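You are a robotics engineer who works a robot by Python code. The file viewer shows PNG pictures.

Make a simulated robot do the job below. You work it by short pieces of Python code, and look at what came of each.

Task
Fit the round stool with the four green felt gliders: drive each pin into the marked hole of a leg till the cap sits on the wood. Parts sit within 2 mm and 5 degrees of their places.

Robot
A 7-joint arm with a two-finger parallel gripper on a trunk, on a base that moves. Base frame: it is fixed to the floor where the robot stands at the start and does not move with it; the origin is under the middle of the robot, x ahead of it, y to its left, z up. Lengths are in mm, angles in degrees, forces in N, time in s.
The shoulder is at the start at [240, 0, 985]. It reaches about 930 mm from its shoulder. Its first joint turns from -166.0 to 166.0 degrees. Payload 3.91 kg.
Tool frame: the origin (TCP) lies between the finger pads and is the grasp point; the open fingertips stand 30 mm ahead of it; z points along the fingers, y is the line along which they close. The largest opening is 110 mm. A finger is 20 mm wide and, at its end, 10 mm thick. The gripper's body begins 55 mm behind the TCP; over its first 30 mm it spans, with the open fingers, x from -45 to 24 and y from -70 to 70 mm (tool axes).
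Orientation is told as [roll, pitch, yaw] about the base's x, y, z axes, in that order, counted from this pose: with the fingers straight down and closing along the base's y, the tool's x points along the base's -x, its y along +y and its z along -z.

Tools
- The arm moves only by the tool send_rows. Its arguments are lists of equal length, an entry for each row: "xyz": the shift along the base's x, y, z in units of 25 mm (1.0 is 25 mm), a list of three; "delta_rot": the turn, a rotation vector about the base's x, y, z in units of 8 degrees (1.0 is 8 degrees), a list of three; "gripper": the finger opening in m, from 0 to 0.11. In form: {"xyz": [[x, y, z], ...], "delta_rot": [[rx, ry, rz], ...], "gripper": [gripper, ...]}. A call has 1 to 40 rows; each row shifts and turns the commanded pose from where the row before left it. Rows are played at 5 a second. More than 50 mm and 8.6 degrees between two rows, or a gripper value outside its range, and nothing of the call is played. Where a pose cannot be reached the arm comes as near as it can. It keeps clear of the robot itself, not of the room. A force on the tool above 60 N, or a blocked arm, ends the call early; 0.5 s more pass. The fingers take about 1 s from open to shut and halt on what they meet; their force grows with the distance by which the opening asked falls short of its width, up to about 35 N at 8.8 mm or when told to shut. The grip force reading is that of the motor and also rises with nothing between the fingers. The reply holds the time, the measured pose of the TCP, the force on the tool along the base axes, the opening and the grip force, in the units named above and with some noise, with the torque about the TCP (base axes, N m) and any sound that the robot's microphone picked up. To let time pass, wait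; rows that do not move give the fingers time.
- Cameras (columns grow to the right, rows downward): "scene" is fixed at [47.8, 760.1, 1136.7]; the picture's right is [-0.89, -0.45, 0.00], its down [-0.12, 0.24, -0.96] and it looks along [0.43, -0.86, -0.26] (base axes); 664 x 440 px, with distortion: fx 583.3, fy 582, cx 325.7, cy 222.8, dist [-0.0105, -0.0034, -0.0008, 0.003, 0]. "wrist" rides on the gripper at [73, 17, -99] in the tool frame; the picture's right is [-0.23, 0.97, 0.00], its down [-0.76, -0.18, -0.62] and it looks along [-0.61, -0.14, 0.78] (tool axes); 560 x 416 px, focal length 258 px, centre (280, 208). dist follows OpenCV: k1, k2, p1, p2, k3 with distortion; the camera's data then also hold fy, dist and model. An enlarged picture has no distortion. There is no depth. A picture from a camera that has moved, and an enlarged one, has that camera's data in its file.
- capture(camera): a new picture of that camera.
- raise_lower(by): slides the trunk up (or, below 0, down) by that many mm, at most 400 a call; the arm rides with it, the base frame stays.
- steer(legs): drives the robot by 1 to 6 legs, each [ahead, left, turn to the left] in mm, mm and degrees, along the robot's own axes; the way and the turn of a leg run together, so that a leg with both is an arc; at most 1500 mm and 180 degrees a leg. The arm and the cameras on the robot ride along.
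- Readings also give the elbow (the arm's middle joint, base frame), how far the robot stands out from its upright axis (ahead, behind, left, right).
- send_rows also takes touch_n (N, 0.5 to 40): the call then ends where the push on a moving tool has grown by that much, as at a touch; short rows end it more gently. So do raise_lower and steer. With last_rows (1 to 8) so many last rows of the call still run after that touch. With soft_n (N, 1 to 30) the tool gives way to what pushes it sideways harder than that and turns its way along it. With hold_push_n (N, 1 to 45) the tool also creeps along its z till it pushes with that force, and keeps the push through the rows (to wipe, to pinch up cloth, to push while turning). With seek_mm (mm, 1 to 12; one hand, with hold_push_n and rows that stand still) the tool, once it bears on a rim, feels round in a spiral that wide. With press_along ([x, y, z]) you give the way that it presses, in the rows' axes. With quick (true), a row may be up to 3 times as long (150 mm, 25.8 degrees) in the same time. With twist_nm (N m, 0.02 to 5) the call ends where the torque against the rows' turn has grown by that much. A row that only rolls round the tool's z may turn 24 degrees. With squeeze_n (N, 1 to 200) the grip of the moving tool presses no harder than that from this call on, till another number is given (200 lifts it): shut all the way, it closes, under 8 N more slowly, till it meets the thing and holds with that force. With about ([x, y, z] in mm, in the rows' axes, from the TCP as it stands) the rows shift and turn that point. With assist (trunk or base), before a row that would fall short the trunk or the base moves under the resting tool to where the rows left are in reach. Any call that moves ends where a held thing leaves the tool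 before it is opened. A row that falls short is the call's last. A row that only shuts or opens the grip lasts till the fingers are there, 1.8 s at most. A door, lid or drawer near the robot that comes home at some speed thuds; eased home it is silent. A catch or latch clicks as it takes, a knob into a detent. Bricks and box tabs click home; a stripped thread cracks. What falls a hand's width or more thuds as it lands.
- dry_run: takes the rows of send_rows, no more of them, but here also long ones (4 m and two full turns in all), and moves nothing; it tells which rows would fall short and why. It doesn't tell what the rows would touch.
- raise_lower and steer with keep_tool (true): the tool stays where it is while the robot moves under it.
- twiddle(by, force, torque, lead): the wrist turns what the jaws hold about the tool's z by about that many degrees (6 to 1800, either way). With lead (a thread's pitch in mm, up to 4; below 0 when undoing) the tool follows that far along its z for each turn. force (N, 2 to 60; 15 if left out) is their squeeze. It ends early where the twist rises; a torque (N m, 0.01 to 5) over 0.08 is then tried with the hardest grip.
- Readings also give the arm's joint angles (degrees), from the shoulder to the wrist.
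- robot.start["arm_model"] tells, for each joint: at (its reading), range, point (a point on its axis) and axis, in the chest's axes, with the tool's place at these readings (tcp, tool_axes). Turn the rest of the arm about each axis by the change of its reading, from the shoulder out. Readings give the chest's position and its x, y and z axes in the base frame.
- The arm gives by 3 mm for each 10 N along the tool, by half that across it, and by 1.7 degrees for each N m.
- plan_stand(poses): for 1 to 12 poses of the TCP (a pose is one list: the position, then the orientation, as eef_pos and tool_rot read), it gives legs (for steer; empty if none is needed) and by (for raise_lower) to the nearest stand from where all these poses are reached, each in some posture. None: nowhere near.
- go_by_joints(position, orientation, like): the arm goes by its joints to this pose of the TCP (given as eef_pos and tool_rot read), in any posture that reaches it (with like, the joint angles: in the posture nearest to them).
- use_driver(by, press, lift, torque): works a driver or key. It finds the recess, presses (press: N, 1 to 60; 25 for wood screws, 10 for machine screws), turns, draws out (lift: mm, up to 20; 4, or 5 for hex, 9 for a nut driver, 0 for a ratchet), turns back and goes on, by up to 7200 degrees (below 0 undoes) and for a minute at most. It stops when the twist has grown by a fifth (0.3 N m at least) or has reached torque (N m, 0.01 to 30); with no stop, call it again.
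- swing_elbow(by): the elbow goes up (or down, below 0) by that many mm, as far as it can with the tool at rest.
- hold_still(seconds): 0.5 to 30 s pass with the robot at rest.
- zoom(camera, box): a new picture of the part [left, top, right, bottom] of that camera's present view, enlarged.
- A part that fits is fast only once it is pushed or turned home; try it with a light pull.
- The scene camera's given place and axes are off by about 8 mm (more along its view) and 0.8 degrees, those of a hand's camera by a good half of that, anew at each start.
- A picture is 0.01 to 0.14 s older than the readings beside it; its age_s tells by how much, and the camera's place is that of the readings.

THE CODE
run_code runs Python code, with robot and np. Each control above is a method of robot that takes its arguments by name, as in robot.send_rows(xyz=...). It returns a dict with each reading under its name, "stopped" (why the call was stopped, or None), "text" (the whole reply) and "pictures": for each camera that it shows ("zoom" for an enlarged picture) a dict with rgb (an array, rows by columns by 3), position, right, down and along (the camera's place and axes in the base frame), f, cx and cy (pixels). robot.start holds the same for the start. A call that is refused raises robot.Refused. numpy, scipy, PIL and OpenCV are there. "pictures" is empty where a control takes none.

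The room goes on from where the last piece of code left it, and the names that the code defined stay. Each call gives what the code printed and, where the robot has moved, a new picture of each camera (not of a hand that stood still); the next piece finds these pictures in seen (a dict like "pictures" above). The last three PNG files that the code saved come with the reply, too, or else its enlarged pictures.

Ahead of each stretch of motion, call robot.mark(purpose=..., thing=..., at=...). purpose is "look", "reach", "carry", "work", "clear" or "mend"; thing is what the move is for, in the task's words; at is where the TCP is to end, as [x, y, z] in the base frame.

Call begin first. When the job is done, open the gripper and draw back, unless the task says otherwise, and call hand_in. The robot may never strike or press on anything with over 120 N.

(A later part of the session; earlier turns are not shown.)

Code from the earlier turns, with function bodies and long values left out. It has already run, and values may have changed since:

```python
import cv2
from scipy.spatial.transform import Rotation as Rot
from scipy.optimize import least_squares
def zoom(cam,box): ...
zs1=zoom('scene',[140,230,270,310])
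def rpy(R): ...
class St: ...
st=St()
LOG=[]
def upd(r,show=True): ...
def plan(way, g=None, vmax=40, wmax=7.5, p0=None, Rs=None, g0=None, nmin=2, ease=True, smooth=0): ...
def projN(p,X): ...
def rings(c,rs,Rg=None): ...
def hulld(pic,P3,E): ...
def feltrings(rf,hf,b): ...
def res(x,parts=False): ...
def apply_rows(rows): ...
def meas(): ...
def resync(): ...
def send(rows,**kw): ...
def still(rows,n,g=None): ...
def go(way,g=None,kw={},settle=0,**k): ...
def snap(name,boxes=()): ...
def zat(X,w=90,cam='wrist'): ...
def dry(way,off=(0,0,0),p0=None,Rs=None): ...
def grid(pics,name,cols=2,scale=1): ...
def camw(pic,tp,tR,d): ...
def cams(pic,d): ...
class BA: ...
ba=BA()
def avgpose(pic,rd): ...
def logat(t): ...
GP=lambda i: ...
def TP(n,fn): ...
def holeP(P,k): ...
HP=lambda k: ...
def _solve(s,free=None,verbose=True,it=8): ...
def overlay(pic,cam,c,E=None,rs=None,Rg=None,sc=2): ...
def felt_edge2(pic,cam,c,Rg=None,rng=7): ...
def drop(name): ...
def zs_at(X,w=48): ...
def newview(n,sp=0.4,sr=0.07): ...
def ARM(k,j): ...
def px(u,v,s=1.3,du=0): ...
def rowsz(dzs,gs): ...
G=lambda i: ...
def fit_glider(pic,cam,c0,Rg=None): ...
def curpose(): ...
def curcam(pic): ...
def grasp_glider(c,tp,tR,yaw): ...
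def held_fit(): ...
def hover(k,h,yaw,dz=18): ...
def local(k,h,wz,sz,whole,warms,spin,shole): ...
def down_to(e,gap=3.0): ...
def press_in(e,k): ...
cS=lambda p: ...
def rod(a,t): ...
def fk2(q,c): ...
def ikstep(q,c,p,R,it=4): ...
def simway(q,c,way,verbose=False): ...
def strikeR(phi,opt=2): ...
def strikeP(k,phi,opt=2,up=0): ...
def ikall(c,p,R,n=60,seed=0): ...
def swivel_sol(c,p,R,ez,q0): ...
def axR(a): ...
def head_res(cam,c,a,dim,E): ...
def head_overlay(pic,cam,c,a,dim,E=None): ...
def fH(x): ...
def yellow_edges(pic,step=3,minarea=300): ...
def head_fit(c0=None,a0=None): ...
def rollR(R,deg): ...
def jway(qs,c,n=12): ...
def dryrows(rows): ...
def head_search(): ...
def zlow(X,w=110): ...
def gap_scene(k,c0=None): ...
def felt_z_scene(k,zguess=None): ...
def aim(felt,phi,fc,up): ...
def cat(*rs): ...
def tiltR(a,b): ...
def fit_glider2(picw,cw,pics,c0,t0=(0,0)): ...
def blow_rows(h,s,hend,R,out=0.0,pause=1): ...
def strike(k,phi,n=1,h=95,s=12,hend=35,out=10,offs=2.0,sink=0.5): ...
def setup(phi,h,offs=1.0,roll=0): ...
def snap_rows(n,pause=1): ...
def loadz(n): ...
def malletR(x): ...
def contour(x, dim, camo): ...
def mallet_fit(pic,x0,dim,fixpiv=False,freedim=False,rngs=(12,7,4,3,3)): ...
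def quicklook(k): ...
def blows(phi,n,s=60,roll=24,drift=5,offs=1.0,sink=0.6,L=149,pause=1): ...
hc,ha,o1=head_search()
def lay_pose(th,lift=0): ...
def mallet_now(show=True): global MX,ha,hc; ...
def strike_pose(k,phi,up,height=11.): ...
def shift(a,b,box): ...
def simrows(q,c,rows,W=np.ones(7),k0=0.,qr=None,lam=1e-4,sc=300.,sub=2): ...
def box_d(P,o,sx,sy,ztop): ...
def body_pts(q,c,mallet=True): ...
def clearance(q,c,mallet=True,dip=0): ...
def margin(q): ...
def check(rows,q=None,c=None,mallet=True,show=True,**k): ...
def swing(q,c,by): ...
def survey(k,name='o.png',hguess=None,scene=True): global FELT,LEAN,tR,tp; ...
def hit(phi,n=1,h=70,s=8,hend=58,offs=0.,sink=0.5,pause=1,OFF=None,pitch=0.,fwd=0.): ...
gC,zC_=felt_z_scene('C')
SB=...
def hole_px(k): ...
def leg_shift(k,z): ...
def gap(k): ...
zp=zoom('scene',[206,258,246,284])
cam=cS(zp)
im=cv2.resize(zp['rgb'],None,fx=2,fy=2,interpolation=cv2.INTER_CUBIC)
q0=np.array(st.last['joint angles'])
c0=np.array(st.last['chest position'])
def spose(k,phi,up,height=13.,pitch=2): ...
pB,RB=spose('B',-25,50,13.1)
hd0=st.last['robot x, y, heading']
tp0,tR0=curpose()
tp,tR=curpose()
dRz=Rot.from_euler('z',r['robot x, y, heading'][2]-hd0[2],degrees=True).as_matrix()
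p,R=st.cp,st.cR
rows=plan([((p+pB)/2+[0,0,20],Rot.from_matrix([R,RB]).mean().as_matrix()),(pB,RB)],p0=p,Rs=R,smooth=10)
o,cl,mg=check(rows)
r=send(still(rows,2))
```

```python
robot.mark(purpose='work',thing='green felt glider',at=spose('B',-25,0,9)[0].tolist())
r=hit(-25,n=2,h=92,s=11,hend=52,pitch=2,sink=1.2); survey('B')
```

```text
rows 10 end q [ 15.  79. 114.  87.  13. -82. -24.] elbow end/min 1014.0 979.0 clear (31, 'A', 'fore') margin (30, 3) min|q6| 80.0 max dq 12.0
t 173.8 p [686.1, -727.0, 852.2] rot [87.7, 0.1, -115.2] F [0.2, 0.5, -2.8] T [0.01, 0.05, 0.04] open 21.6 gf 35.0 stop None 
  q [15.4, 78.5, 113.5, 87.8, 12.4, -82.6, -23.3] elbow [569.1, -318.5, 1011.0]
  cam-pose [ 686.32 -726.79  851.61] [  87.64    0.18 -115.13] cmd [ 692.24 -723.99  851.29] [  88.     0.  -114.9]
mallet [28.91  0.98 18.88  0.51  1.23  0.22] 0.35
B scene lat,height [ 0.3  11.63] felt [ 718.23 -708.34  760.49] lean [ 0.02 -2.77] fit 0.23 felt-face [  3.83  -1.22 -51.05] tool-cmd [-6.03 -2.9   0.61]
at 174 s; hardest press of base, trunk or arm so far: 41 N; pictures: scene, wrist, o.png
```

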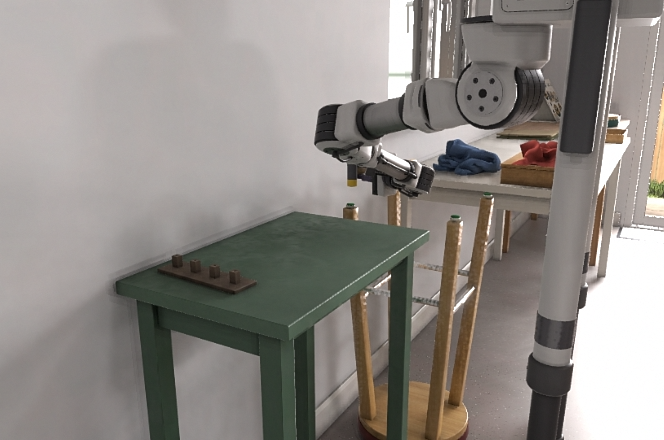

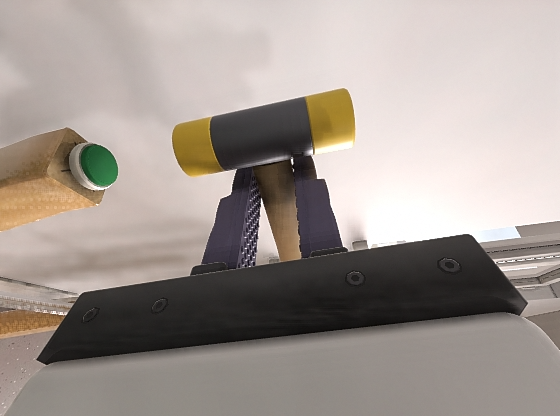

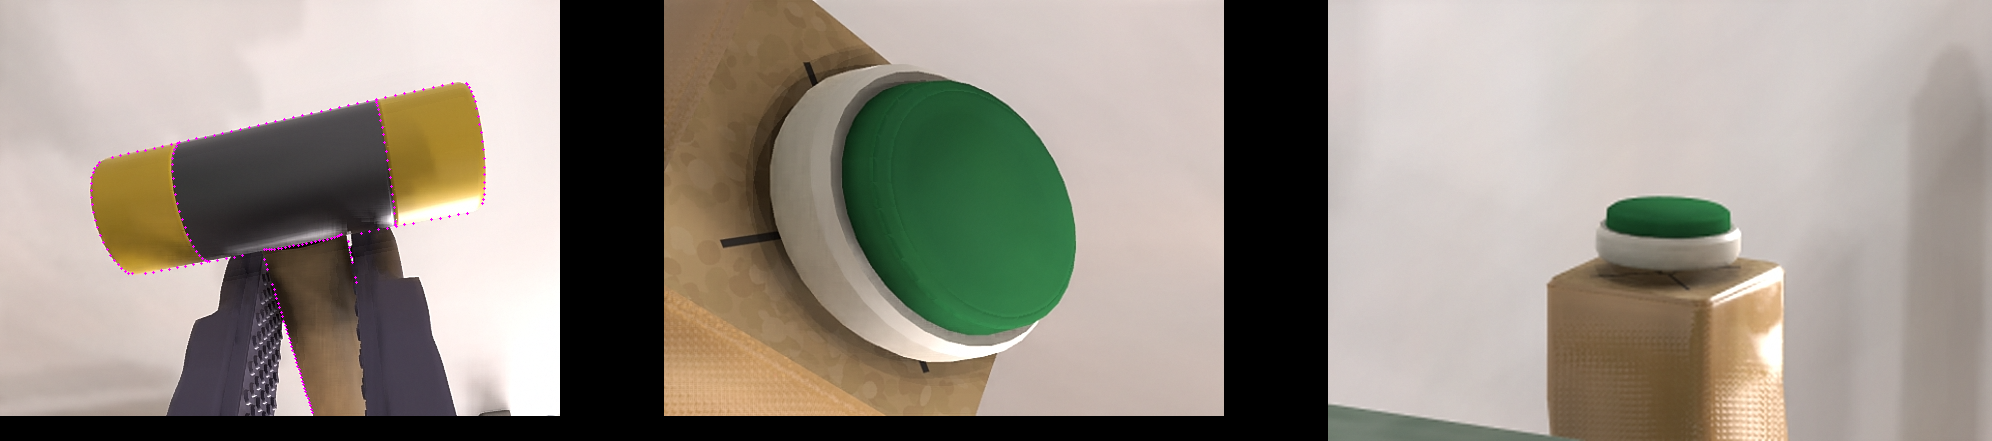

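```python
OFF=np.array([-3.2,-2.0,1.0]); FELT=holeP(ba.par,'B')+[0,-0.5,11.7]
r=hit(-25,n=3,h=110,s=16,hend=52,pitch=1.5,sink=0.7,OFF=OFF); survey('B'); gap('B')
```

```text
rows 14 end q [ 16.  78. 114.  87.  13. -83. -24.] elbow end/min 1009.0 972.0 clear (22, 'A', 'fore') margin (30, 3) min|q6| 81.0 max dq 14.0
t 177.0 p [689.5, -729.9, 858.0] rot [88.4, -0.1, -115.0] F [-0.1, 0.3, -2.8] T [0.05, 0.04, 0.02] open 21.6 gf 34.9 stop None 
  q [15.8, 78.1, 113.1, 86.5, 13.3, -82.0, -23.4] elbow [567.4, -319.2, 1012.8]
  cam-pose [ 690.2  -729.84  857.39] [  88.43   -0.   -115.1 ] cmd [ 692.24 -724.84  850.68] [  88.5   -0.  -114.9]
heard: snap
mallet [29.11  1.   19.14  1.58  1.03  0.02] 0.49
B scene lat,height [0.06 9.37] felt [ 718.09 -706.72  759.86] lean [ 0.1  -1.32] fit 0.18 felt-face [ -0.72   3.8  -57.6 ] tool-cmd [-2.39 -5.03  7.01]
B leg shift px [0.34 0.85] 0.97 felt top over wood 9.45 lateral 0.09 tilt 0.7
at 177 s; hardest press of base, trunk or arm so far: 41 N; pictures: scene, wrist, o.png
```

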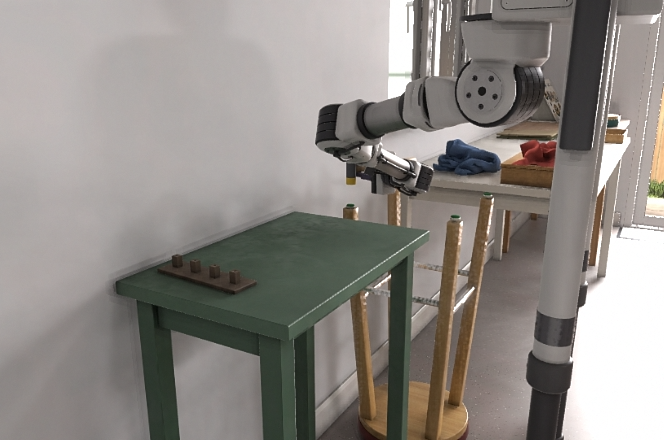

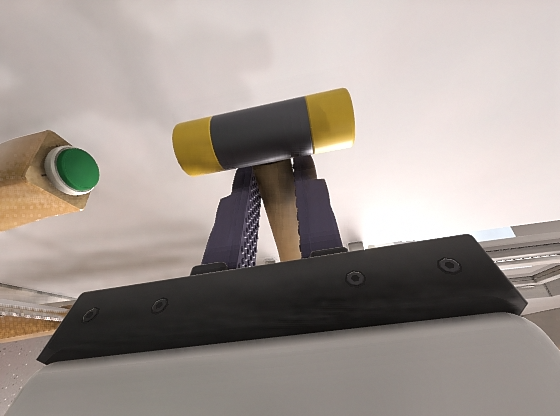

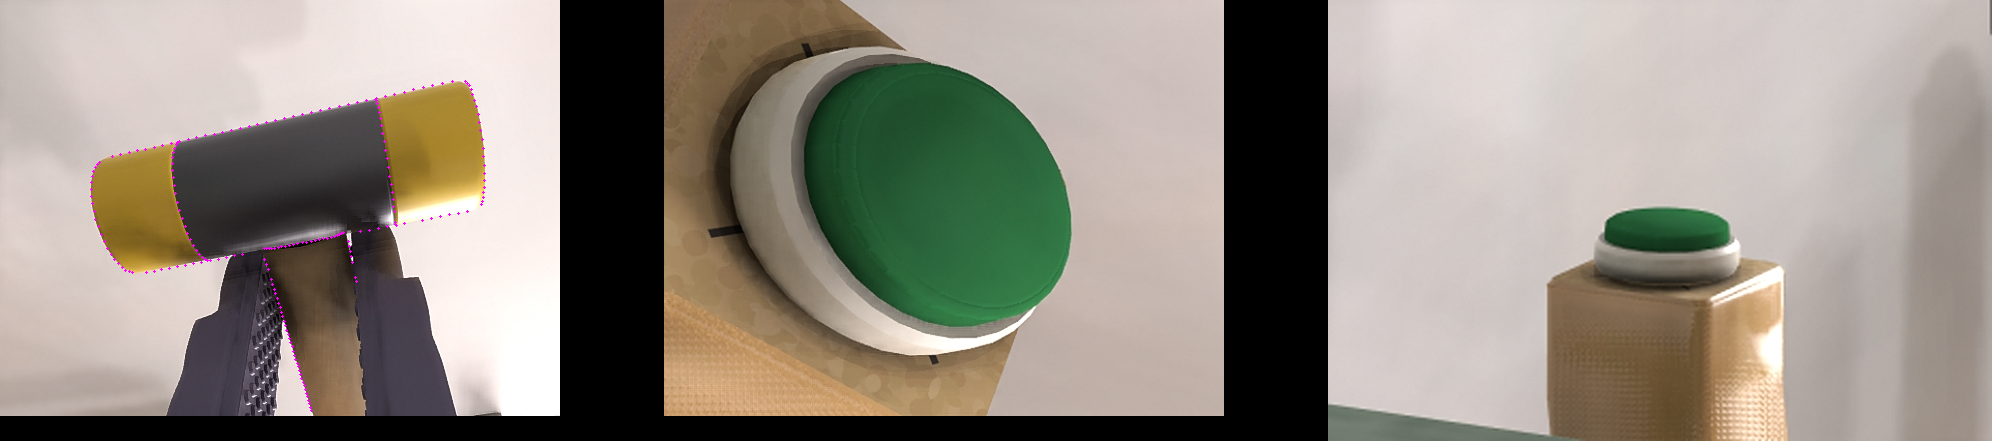

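```python
for l in LOG:
    if 'heard' in l['text'] or 'heard' in l: print(l['time'],l.get('heard'),[x for x in l['text'].split('\n') if 'heard' in x])
print(r['text'])
for k in 'BC':
    for i in range(2): gap(k)
zB=zoom('scene',SB['B'][0]); zC_=zoom('scene',SB['C'][0]); grid([zB['rgb'][100:230,215:435],zC_['rgb'][105:235,210:430]],'o.png',2,4)
```

```text
125.3 snap ['heard: snap']
177.0 snap ['heard: snap']
time: 177.0
eef_pos: [689.5, -729.9, 858.0]
tool_rot: [88.4, -0.1, -115.0]
contact_force: [-0.1, 0.3, -2.8]
torque: [0.05, 0.04, 0.02]
opening: 21.6
gripper_force: 34.9
joint angles: [15.8, 78.1, 113.1, 86.5, 13.3, -82.0, -23.4]
elbow: [567.4, -319.2, 1012.8]
joints allow a turn about the tool's z of: [220.0, -190.0]
trunk travel left (down, up): [-615.0, 67.0]
robot x, y, heading: [0.1, -193.6, 0.2]
stands out: [721.0, 340.0, 340.0, 559.0]
chest position: [140.0, -193.0, 1101.2]
chest axes: [[1.0, 0.0014, -0.0003], [-0.0014, 1.0, 0.0001], [0.0003, -0.0001, 1.0]]
heard: snap
hardest press of base, trunk or arm so far: 41 N
stops so far: 1
B leg shift px [0.34 0.84] 0.97 felt top over wood 9.45 lateral 0.08 tilt 0.7
B leg shift px [0.33 0.84] 0.97 felt top over wood 9.45 lateral 0.08 tilt 0.7
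Traceback (most recent call last):
  File "code111", line 6, in <module>
    for i in range(2): gap(k)
                       ~~~^^^
  File "code105", line 15, in gap
    g0,_=felt_z_scene(k); rt=cam['right']; c=holeP(ba.par,k)+rt*g0[0]+[0,0,g0[1]]; tl=0.
                                                                ~~^^^
TypeError: 'NoneType' object is not subscriptable
at 177 s; hardest press of base, trunk or arm so far: 41 N; pictures: 498_zoom.png, 499_zoom.png, 500_zoom.png
```

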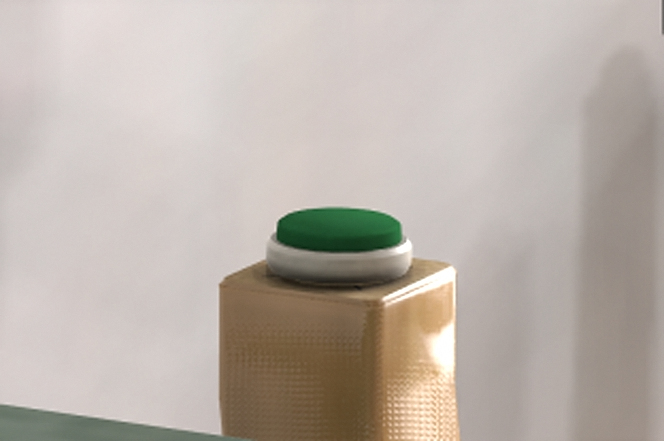

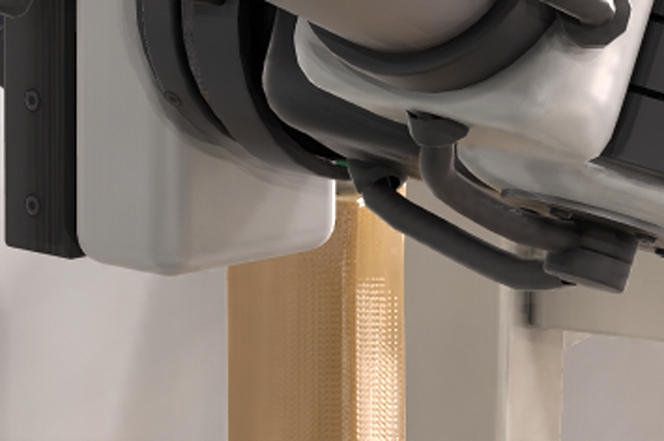

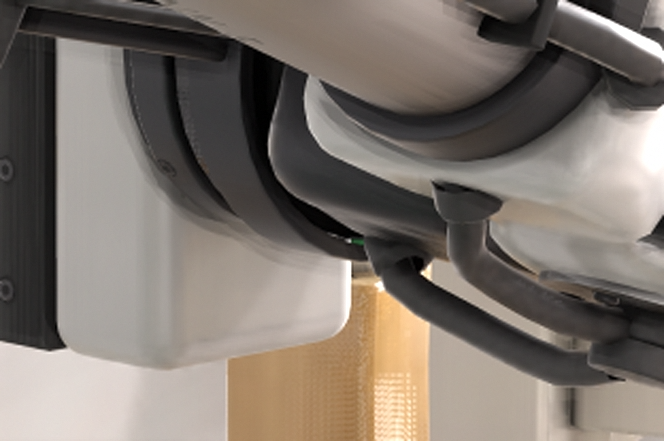

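```python
pD,RD=spose('D',-78,50,14.5,1.5); o_=0.6*(tp-st.cp); pD=pD-o_
robot.mark(purpose='carry',thing='mallet',at=pD.tolist())
p,R=st.cp,st.cR; rows=plan([((p+pD)/2+[0,0,22],Rot.from_matrix([R,RD]).mean().as_matrix()),(pD,RD)],p0=p,Rs=R,smooth=10); o,cl,mg=check(rows); print(dryrows(rows)); assert cl[0]>25
r=send(still(rows,2)); survey('D',hguess=14.5,scene=False); print(felt_z_scene('D')[0])
```

```text
rows 13 end q [ 48.  78. 111.  68.  28. -45. -33.] elbow end/min 1014.0 1014.0 clear (58, 'A', 'fore') margin (33, 6) min|q6| 45.0 max dq 5.0
every row is in reach
t 180.0 p [365.7, -974.2, 853.8] rot [88.3, 0.0, -168.2] F [-0.1, 0.5, -3.1] T [0.04, 0.0, -0.01] open 21.6 gf 34.9 stop None 
  q [47.1, 77.2, 111.2, 68.5, 28.2, -45.4, -33.1] elbow [451.0, -469.7, 1007.6]
  cam-pose [ 366.79 -974.54  853.29] [  88.31   -0.   -168.17] cmd [ 369.26 -973.1   850.68] [  88.5    0.  -168. ]
mallet [29.1   0.95 19.31  1.96  1.02  0.22] 0.52
D scene lat,height None felt [ 399.94 -987.65  764.52] lean [-0.16 -0.36] fit 0.16 felt-face [  0.82  -1.77 -48.72] tool-cmd [-3.02 -1.27  2.87]
[-0.16 14.5 ]
at 180 s; hardest press of base, trunk or arm so far: 41 N; pictures: scene, wrist, o.png
```

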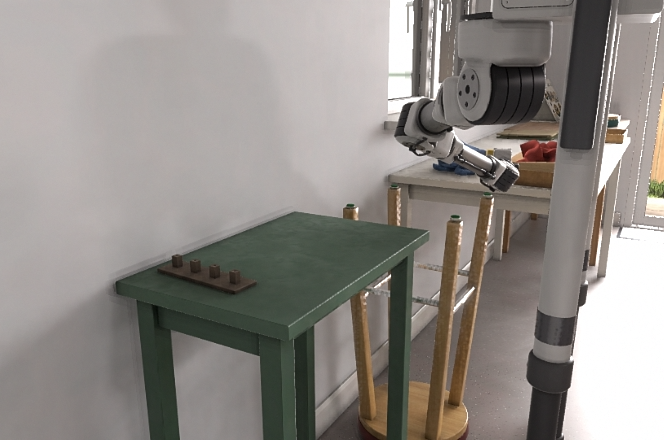

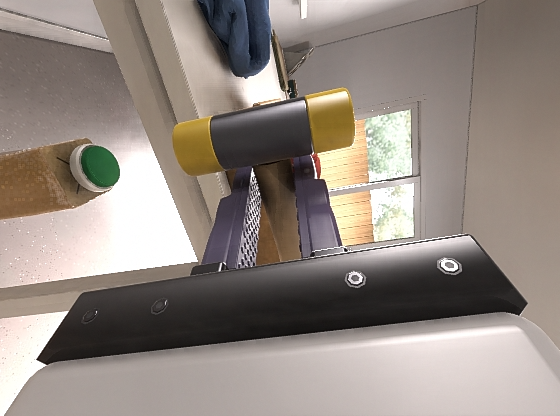

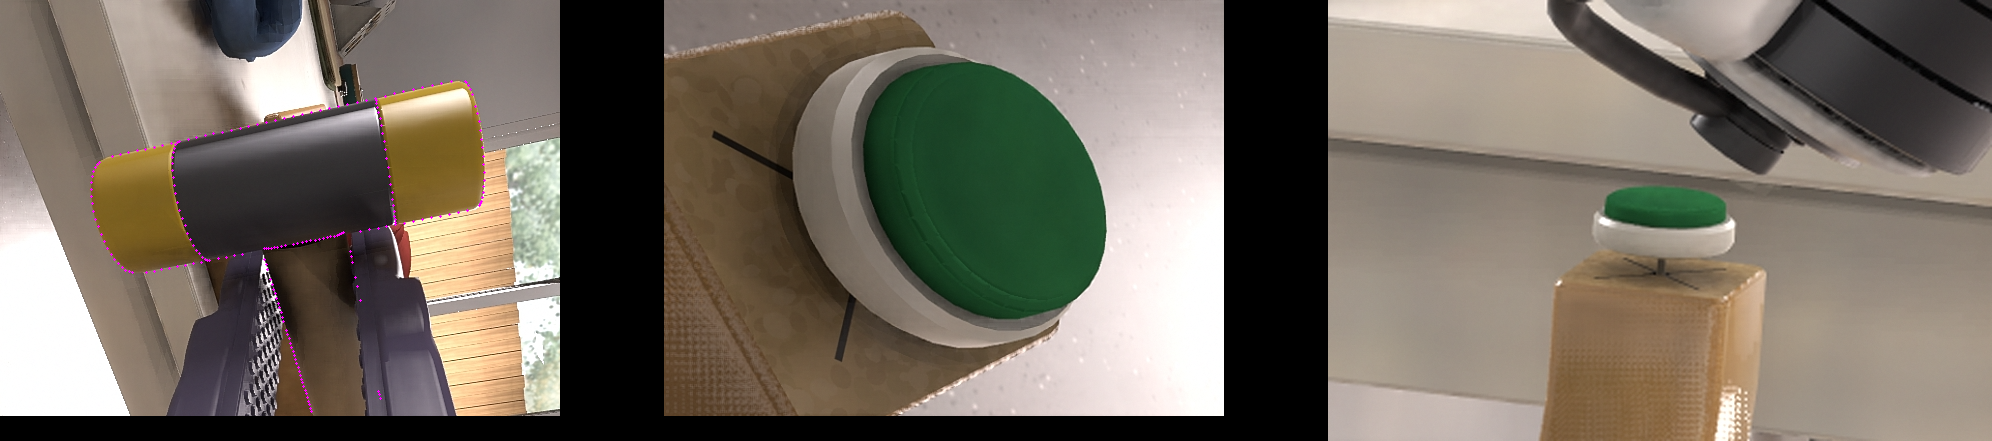

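```python
robot.mark(purpose='work',thing='green felt glider',at=spose('D',-78,0,9)[0].tolist())
OFF=np.array([-2.8,-1.6,2.5]); FELT=holeP(ba.par,'D')+[0,0,14.8]
r=hit(-78,n=4,h=104,s=14,hend=54,pitch=1.5,sink=1.1,OFF=OFF); survey('D'); gap('D')
```

```text
rows 18 end q [ 46.  74. 106.  68.  30. -43. -28.] elbow end/min 992.0 956.0 clear (42, 'A', 'fore') margin (35, 3) min|q6| 42.0 max dq 17.0
t 184.1 p [365.3, -978.1, 853.5] rot [88.5, -0.2, -168.2] F [-0.7, 0.7, -2.6] T [0.05, 0.01, -0.01] open 21.6 gf 34.8 stop None 
  q [47.4, 76.8, 110.4, 67.9, 28.6, -45.1, -32.9] elbow [449.9, -473.7, 1005.0]
  cam-pose [ 364.72 -978.14  852.53] [  88.49   -0.11 -168.24] cmd [ 369.91 -974.61  852.43] [  88.5    0.  -167.9]
mallet [29.    0.99 19.91  2.22  1.05  0.06] 0.51
D scene lat,height [ 0.69 11.61] felt [ 399.02 -988.9   761.77] lean [-2.91 -0.98] fit 0.14 felt-face [  1.15   1.61 -50.95] tool-cmd [-4.9  -3.51  0.58]
D leg shift px [ 0.24 -0.62] 0.98 felt top over wood 11.39 lateral 0.94 tilt 2.5
at 184 s; hardest press of base, trunk or arm so far: 41 N; pictures: scene, wrist, o.png
```

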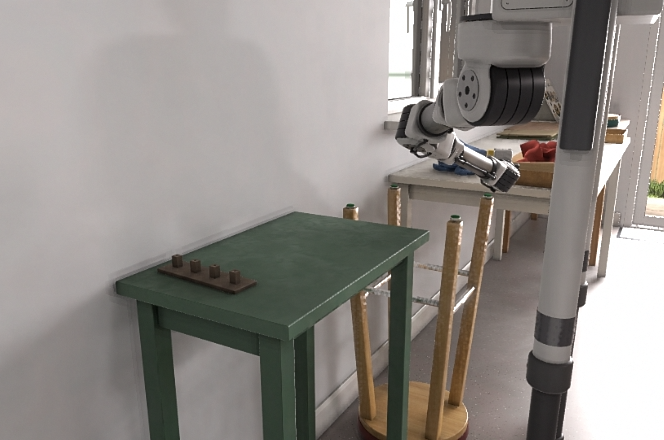

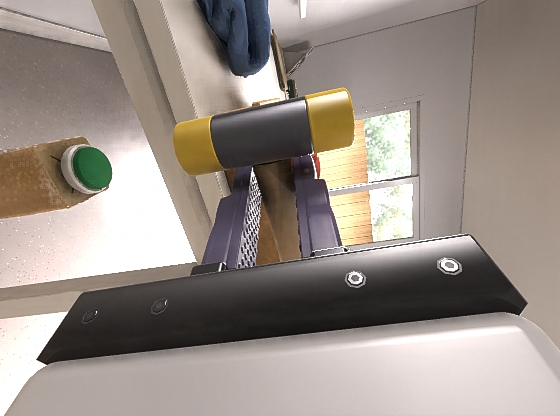

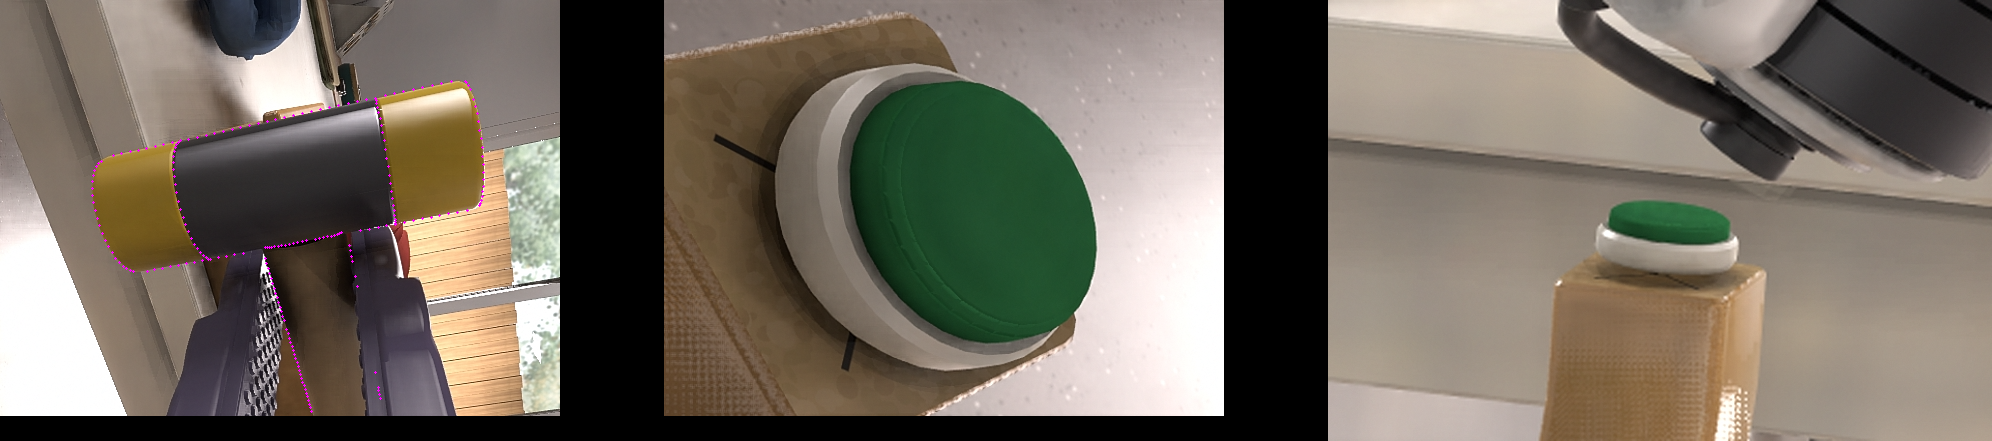

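```python
OFF=np.array([-3.4,-2.2,2.0]); FELT=holeP(ba.par,'D')+[-0.3,0,11.7]
r=hit(-78,n=3,h=112,s=18,hend=54,pitch=0.8,sink=0.7,offs=1.0,OFF=OFF); survey('D'); gap('D')
```

```text
rows 14 end q [ 46.  73. 106.  68.  32. -44. -29.] elbow end/min 988.0 951.0 clear (36, 'A', 'fore') margin (36, 3) min|q6| 43.0 max dq 19.0
t 187.5 p [368.6, -974.0, 854.2] rot [89.0, 0.0, -168.1] F [0.9, -0.1, -3.5] T [0.08, 0.01, -0.02] open 21.6 gf 34.8 stop None 
  q [46.5, 75.9, 109.3, 68.6, 30.0, -45.1, -32.0] elbow [453.5, -468.4, 1001.4]
  cam-pose [ 367.92 -974.28  852.88] [  88.93    0.06 -168.24] cmd [ 371.01 -972.61  851.48] [  89.2    0.  -167.9]
heard: snap
mallet [29.06  0.96 19.99  3.09  0.87  1.42] 0.53
D scene lat,height [0.12 9.21] felt [ 400.13 -987.63  758.7 ] lean [-1.18 -0.53] fit 0.26 felt-face [ -1.    -1.68 -54.8 ] tool-cmd [-2.75 -1.53  2.06]
D leg shift px [0.23 0.91] 0.97 felt top over wood 9.42 lateral 0.21 tilt 1.1
at 188 s; hardest press of base, trunk or arm so far: 41 N; pictures: scene, wrist, o.png
```

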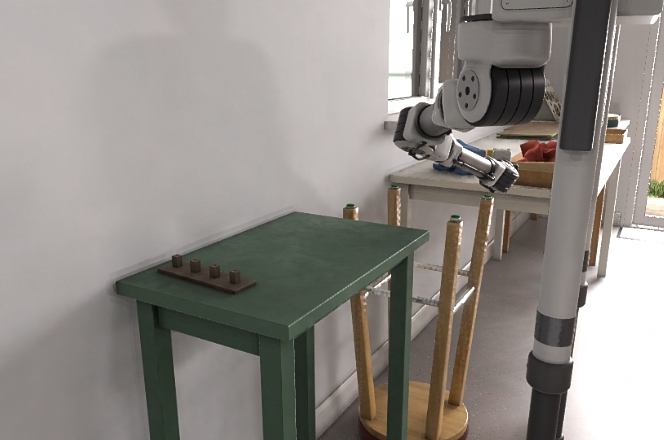

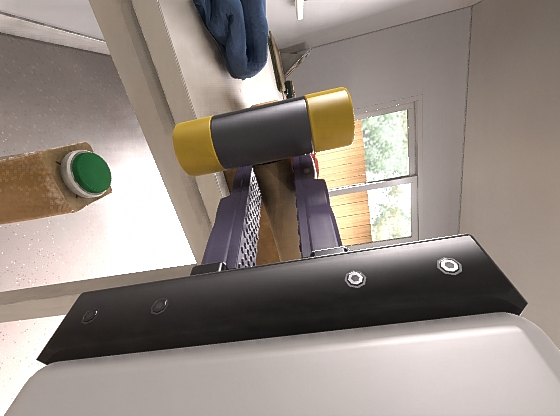

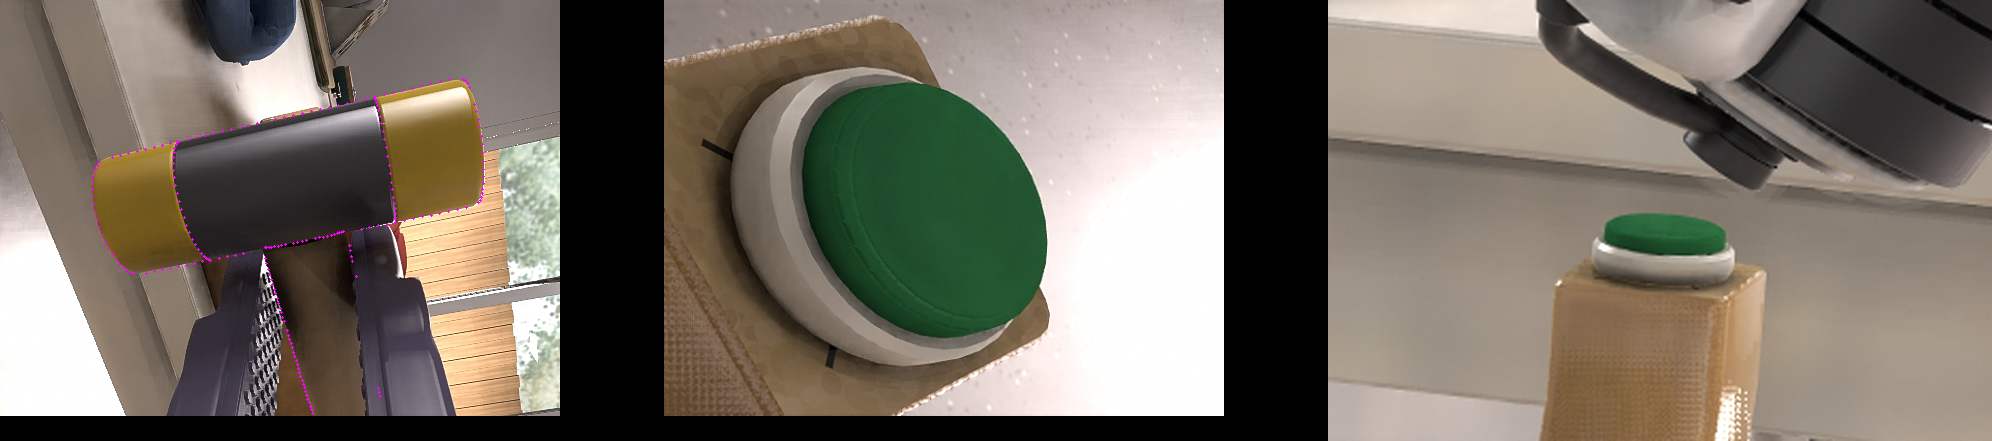

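```python
pA,RA=spose('A',-58,50,14.5,1.2); pA=pA-np.array([-2.8,-1.8,2.0])
robot.mark(purpose='carry',thing='mallet',at=pA.tolist())
p,R=st.cp,st.cR; rows=plan([((p+pA)/2+[0,0,25],Rot.from_matrix([R,RA]).mean().as_matrix()),(pA,RA)],p0=p,Rs=R,smooth=10); o,cl,mg=check(rows)
rb=cat(rows,rowsz([60,-65,-65,65,65],[0.0]*5)); check(rb); print(dryrows(rb)); assert cl[0]>25
r=send(still(rows,2)); survey('A',hguess=14.5,scene=False); print(felt_z_scene('A')[0])
```

```text
rows 10 end q [ 17.  74. 124. 124.  31. -92. -17.] elbow end/min 983.0 983.0 clear (45, 'A', 'hand') margin (19, 4) min|q6| 47.0 max dq 9.0
rows 15 end q [ 16.  78. 117. 130.  25. -93. -12.] elbow end/min 1011.0 950.0 clear (42, 'table', 'cam') margin (13, 4) min|q6| 47.0 max dq 9.0
every row is in reach
t 190.0 p [383.6, -688.8, 856.2] rot [88.8, 0.2, -148.6] F [-0.4, 0.4, -1.6] T [0.1, 0.01, 0.02] open 21.6 gf 35.1 stop None 
  q [17.5, 74.9, 123.7, 123.8, 30.8, -91.9, -17.4] elbow [557.3, -323.4, 987.0]
  cam-pose [ 384.71 -689.83  855.81] [  88.79    0.17 -148.49] cmd [ 386.41 -685.85  852.81] [  88.8    0.  -148. ]
mallet [29.05  1.   19.7   3.21  0.67  0.82] 0.48
A scene lat,height None felt [ 418.63 -688.82  764.81] lean [-0.22 -0.25] fit 0.19 felt-face [ -0.4    0.62 -51.2 ] tool-cmd [-2.25 -3.47  3.2 ]
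[ 0.05 14.52]
at 190 s; hardest press of base, trunk or arm so far: 41 N; pictures: scene, wrist, o.png
```

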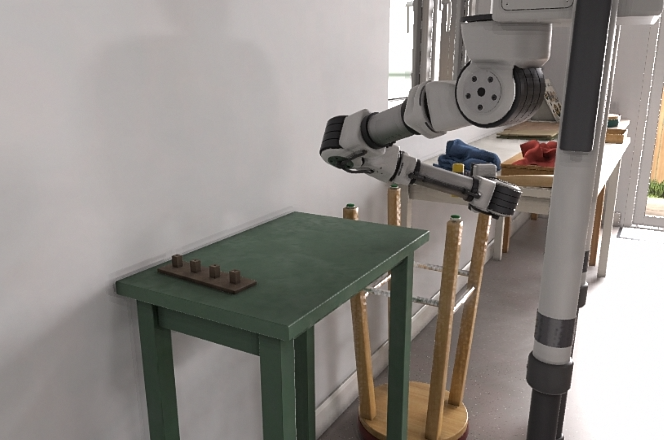

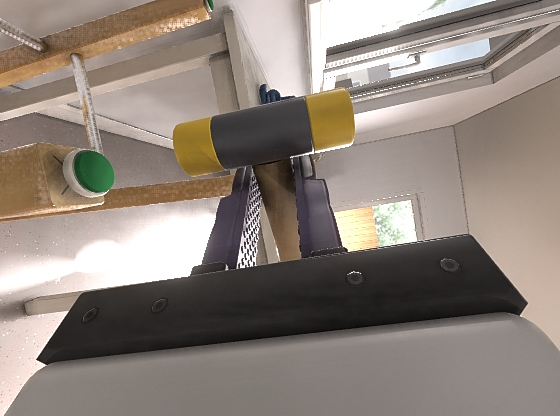

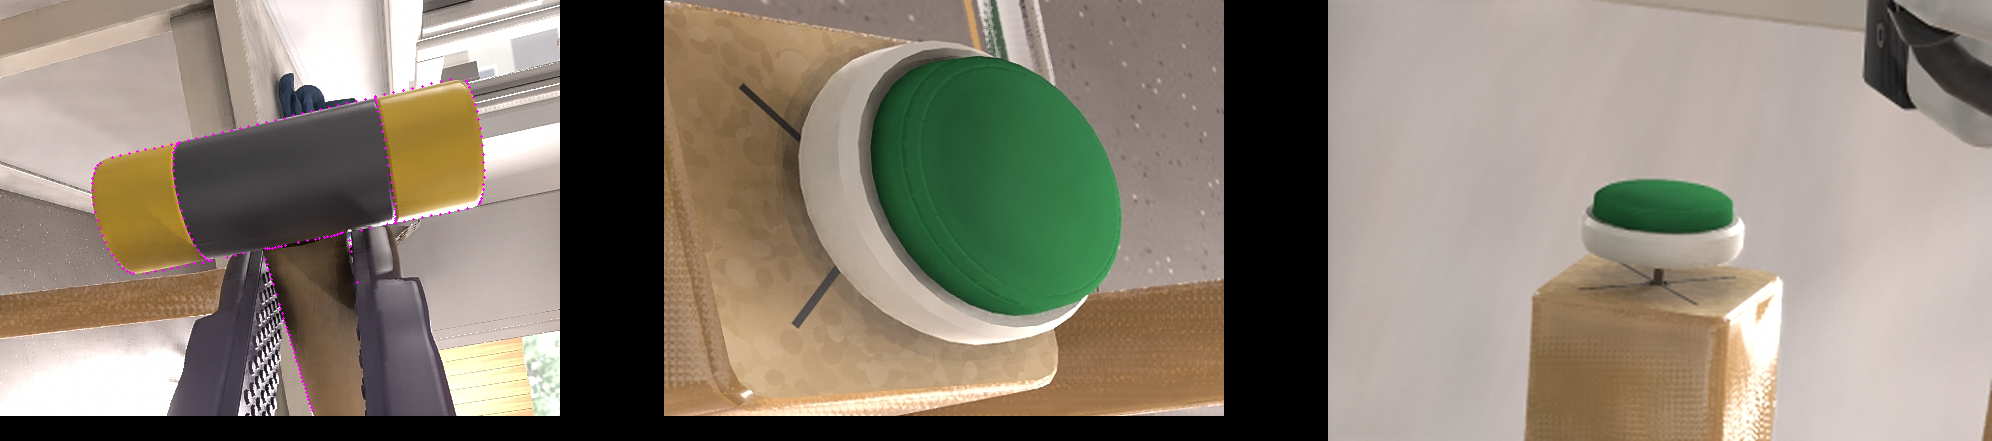

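```python
robot.mark(purpose='work',thing='green felt glider',at=spose('A',-58,0,9)[0].tolist())
OFF=np.array([-2.5,-2.8,2.6]); FELT=holeP(ba.par,'A')+[0,0,14.9]
r=hit(-58,n=4,h=106,s=15,hend=54,pitch=1.2,sink=1.1,offs=0.7,OFF=OFF); survey('A'); gap('A')
```

```text
rows 18 end q [ 17.  74. 123. 124.  31. -92. -17.] elbow end/min 983.0 951.0 clear (42, 'table', 'cam') margin (14, 4) min|q6| 90.0 max dq 14.0
t 194.0 p [383.2, -689.9, 857.4] rot [88.9, 0.0, -148.1] F [1.2, -0.8, -2.7] T [0.02, 0.01, 0.0] open 21.6 gf 35.1 stop None 
  q [17.7, 74.8, 123.5, 123.8, 30.6, -92.4, -17.3] elbow [558.8, -325.7, 987.1]
  cam-pose [ 383.03 -689.2   857.66] [  88.74   -0.02 -148.22] cmd [ 386.72 -685.44  852.28] [  88.8    0.  -147.9]
heard: snap
mallet [29.02  0.94 21.48  2.78  1.29  1.57] 0.47
A scene lat,height [0.45 9.77] felt [ 417.93 -689.28  760.05] lean [-1.26 -1.95] fit 0.2 felt-face [ -0.99   1.1  -57.33] tool-cmd [-3.6  -4.11  5.25]
A leg shift px [0.8  1.54] 0.94 felt top over wood 10.1 lateral 0.42 tilt 2.2
at 194 s; hardest press of base, trunk or arm so far: 41 N; pictures: scene, wrist, o.png
```

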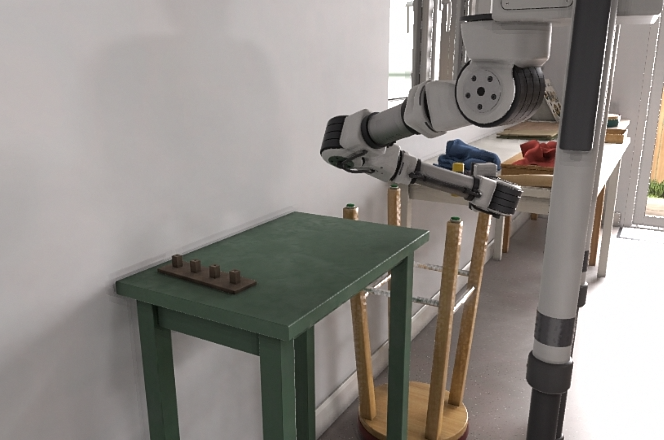

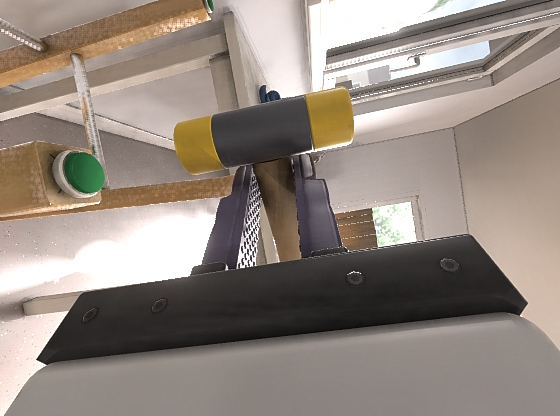

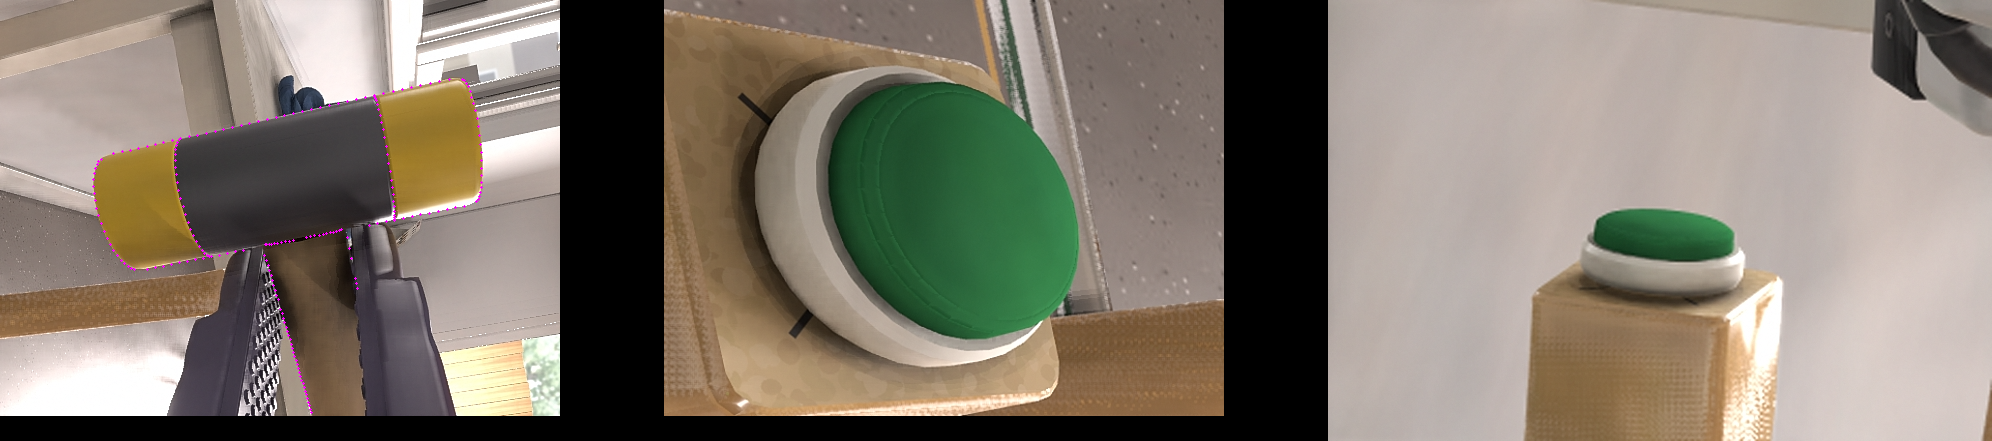

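```python
import inspect
print(st.p, rpy(st.R), st.cp)
```

```text
[ 383.03 -689.2   857.66] [  88.74   -0.02 -148.22] [ 386.72 -685.44  852.28]
at 194 s; hardest press of base, trunk or arm so far: 41 N; pictures: none, as the robot has not moved
```

```python
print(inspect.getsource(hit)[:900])
print(st.p, st.cp, holeP(ba.par,'A'), hc, FELT)
face=st.p+st.R@(hc-40.7*ha); print('face',face)
```

```text
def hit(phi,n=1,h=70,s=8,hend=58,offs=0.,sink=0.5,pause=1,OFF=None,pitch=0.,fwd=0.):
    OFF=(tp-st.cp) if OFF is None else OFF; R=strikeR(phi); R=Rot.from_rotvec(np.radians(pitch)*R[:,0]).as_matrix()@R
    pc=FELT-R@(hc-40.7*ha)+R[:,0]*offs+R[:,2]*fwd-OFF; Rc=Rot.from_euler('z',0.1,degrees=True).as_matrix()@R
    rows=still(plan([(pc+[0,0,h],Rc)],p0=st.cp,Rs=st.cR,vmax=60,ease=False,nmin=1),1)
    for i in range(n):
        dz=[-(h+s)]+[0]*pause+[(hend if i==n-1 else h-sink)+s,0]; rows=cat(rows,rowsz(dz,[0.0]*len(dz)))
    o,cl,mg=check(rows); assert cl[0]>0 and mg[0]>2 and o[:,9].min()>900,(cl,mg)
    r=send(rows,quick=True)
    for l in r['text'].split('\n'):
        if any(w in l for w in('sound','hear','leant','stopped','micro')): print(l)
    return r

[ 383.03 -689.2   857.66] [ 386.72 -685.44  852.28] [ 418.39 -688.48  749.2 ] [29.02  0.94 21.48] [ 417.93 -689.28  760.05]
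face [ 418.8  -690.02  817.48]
at 194 s; hardest press of base, trunk or arm so far: 41 N; pictures: none, as the robot has not moved
```

```python
FELT=holeP(ba.par,'A')+[0,0,10.0]
robot.mark(purpose='work',thing='felt glider in the near-left leg',at=[383,-689,854])
r=hit(-58,n=1,h=106,s=15,hend=54,pitch=1.0,offs=0.7,OFF=np.array([-2.8,-3.0,3.0]))
survey('A'); gA,zA=gap('A')
```

```text
rows 6 end q [ 18.  74. 124. 124.  31. -93. -17.] elbow end/min 985.0 952.0 clear (42, 'table', 'cam') margin (14, 4) min|q6| 91.0 max dq 14.0
t 195.6 p [382.3, -685.1, 850.8] rot [88.8, 0.0, -148.3] F [-0.2, -0.1, -2.5] T [0.09, 0.01, 0.0] open 21.6 gf 35.3 stop None 
  q [17.7, 74.6, 124.5, 123.8, 31.3, -92.8, -17.9] elbow [553.7, -324.0, 983.8]
  cam-pose [ 382.77 -684.45  849.91] [  88.71    0.04 -148.35] cmd [ 385.9  -684.28  850.28] [  89.    -0.  -147.9]
mallet [29.19  1.02 21.59  5.39  0.91  0.76] 0.49
A scene lat,height [0.09 9.07] felt [ 418.74 -688.17  759.61] lean [-0.33 -0.93] fit 0.2 felt-face [  0.13  -1.87 -50.64] tool-cmd [-3.37 -0.5   0.08]
A leg shift px [0.59 1.73] 0.96 felt top over wood 9.45 lateral 0.04 tilt 0.6
at 196 s; hardest press of base, trunk or arm so far: 41 N; pictures: scene, wrist, o.png
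```

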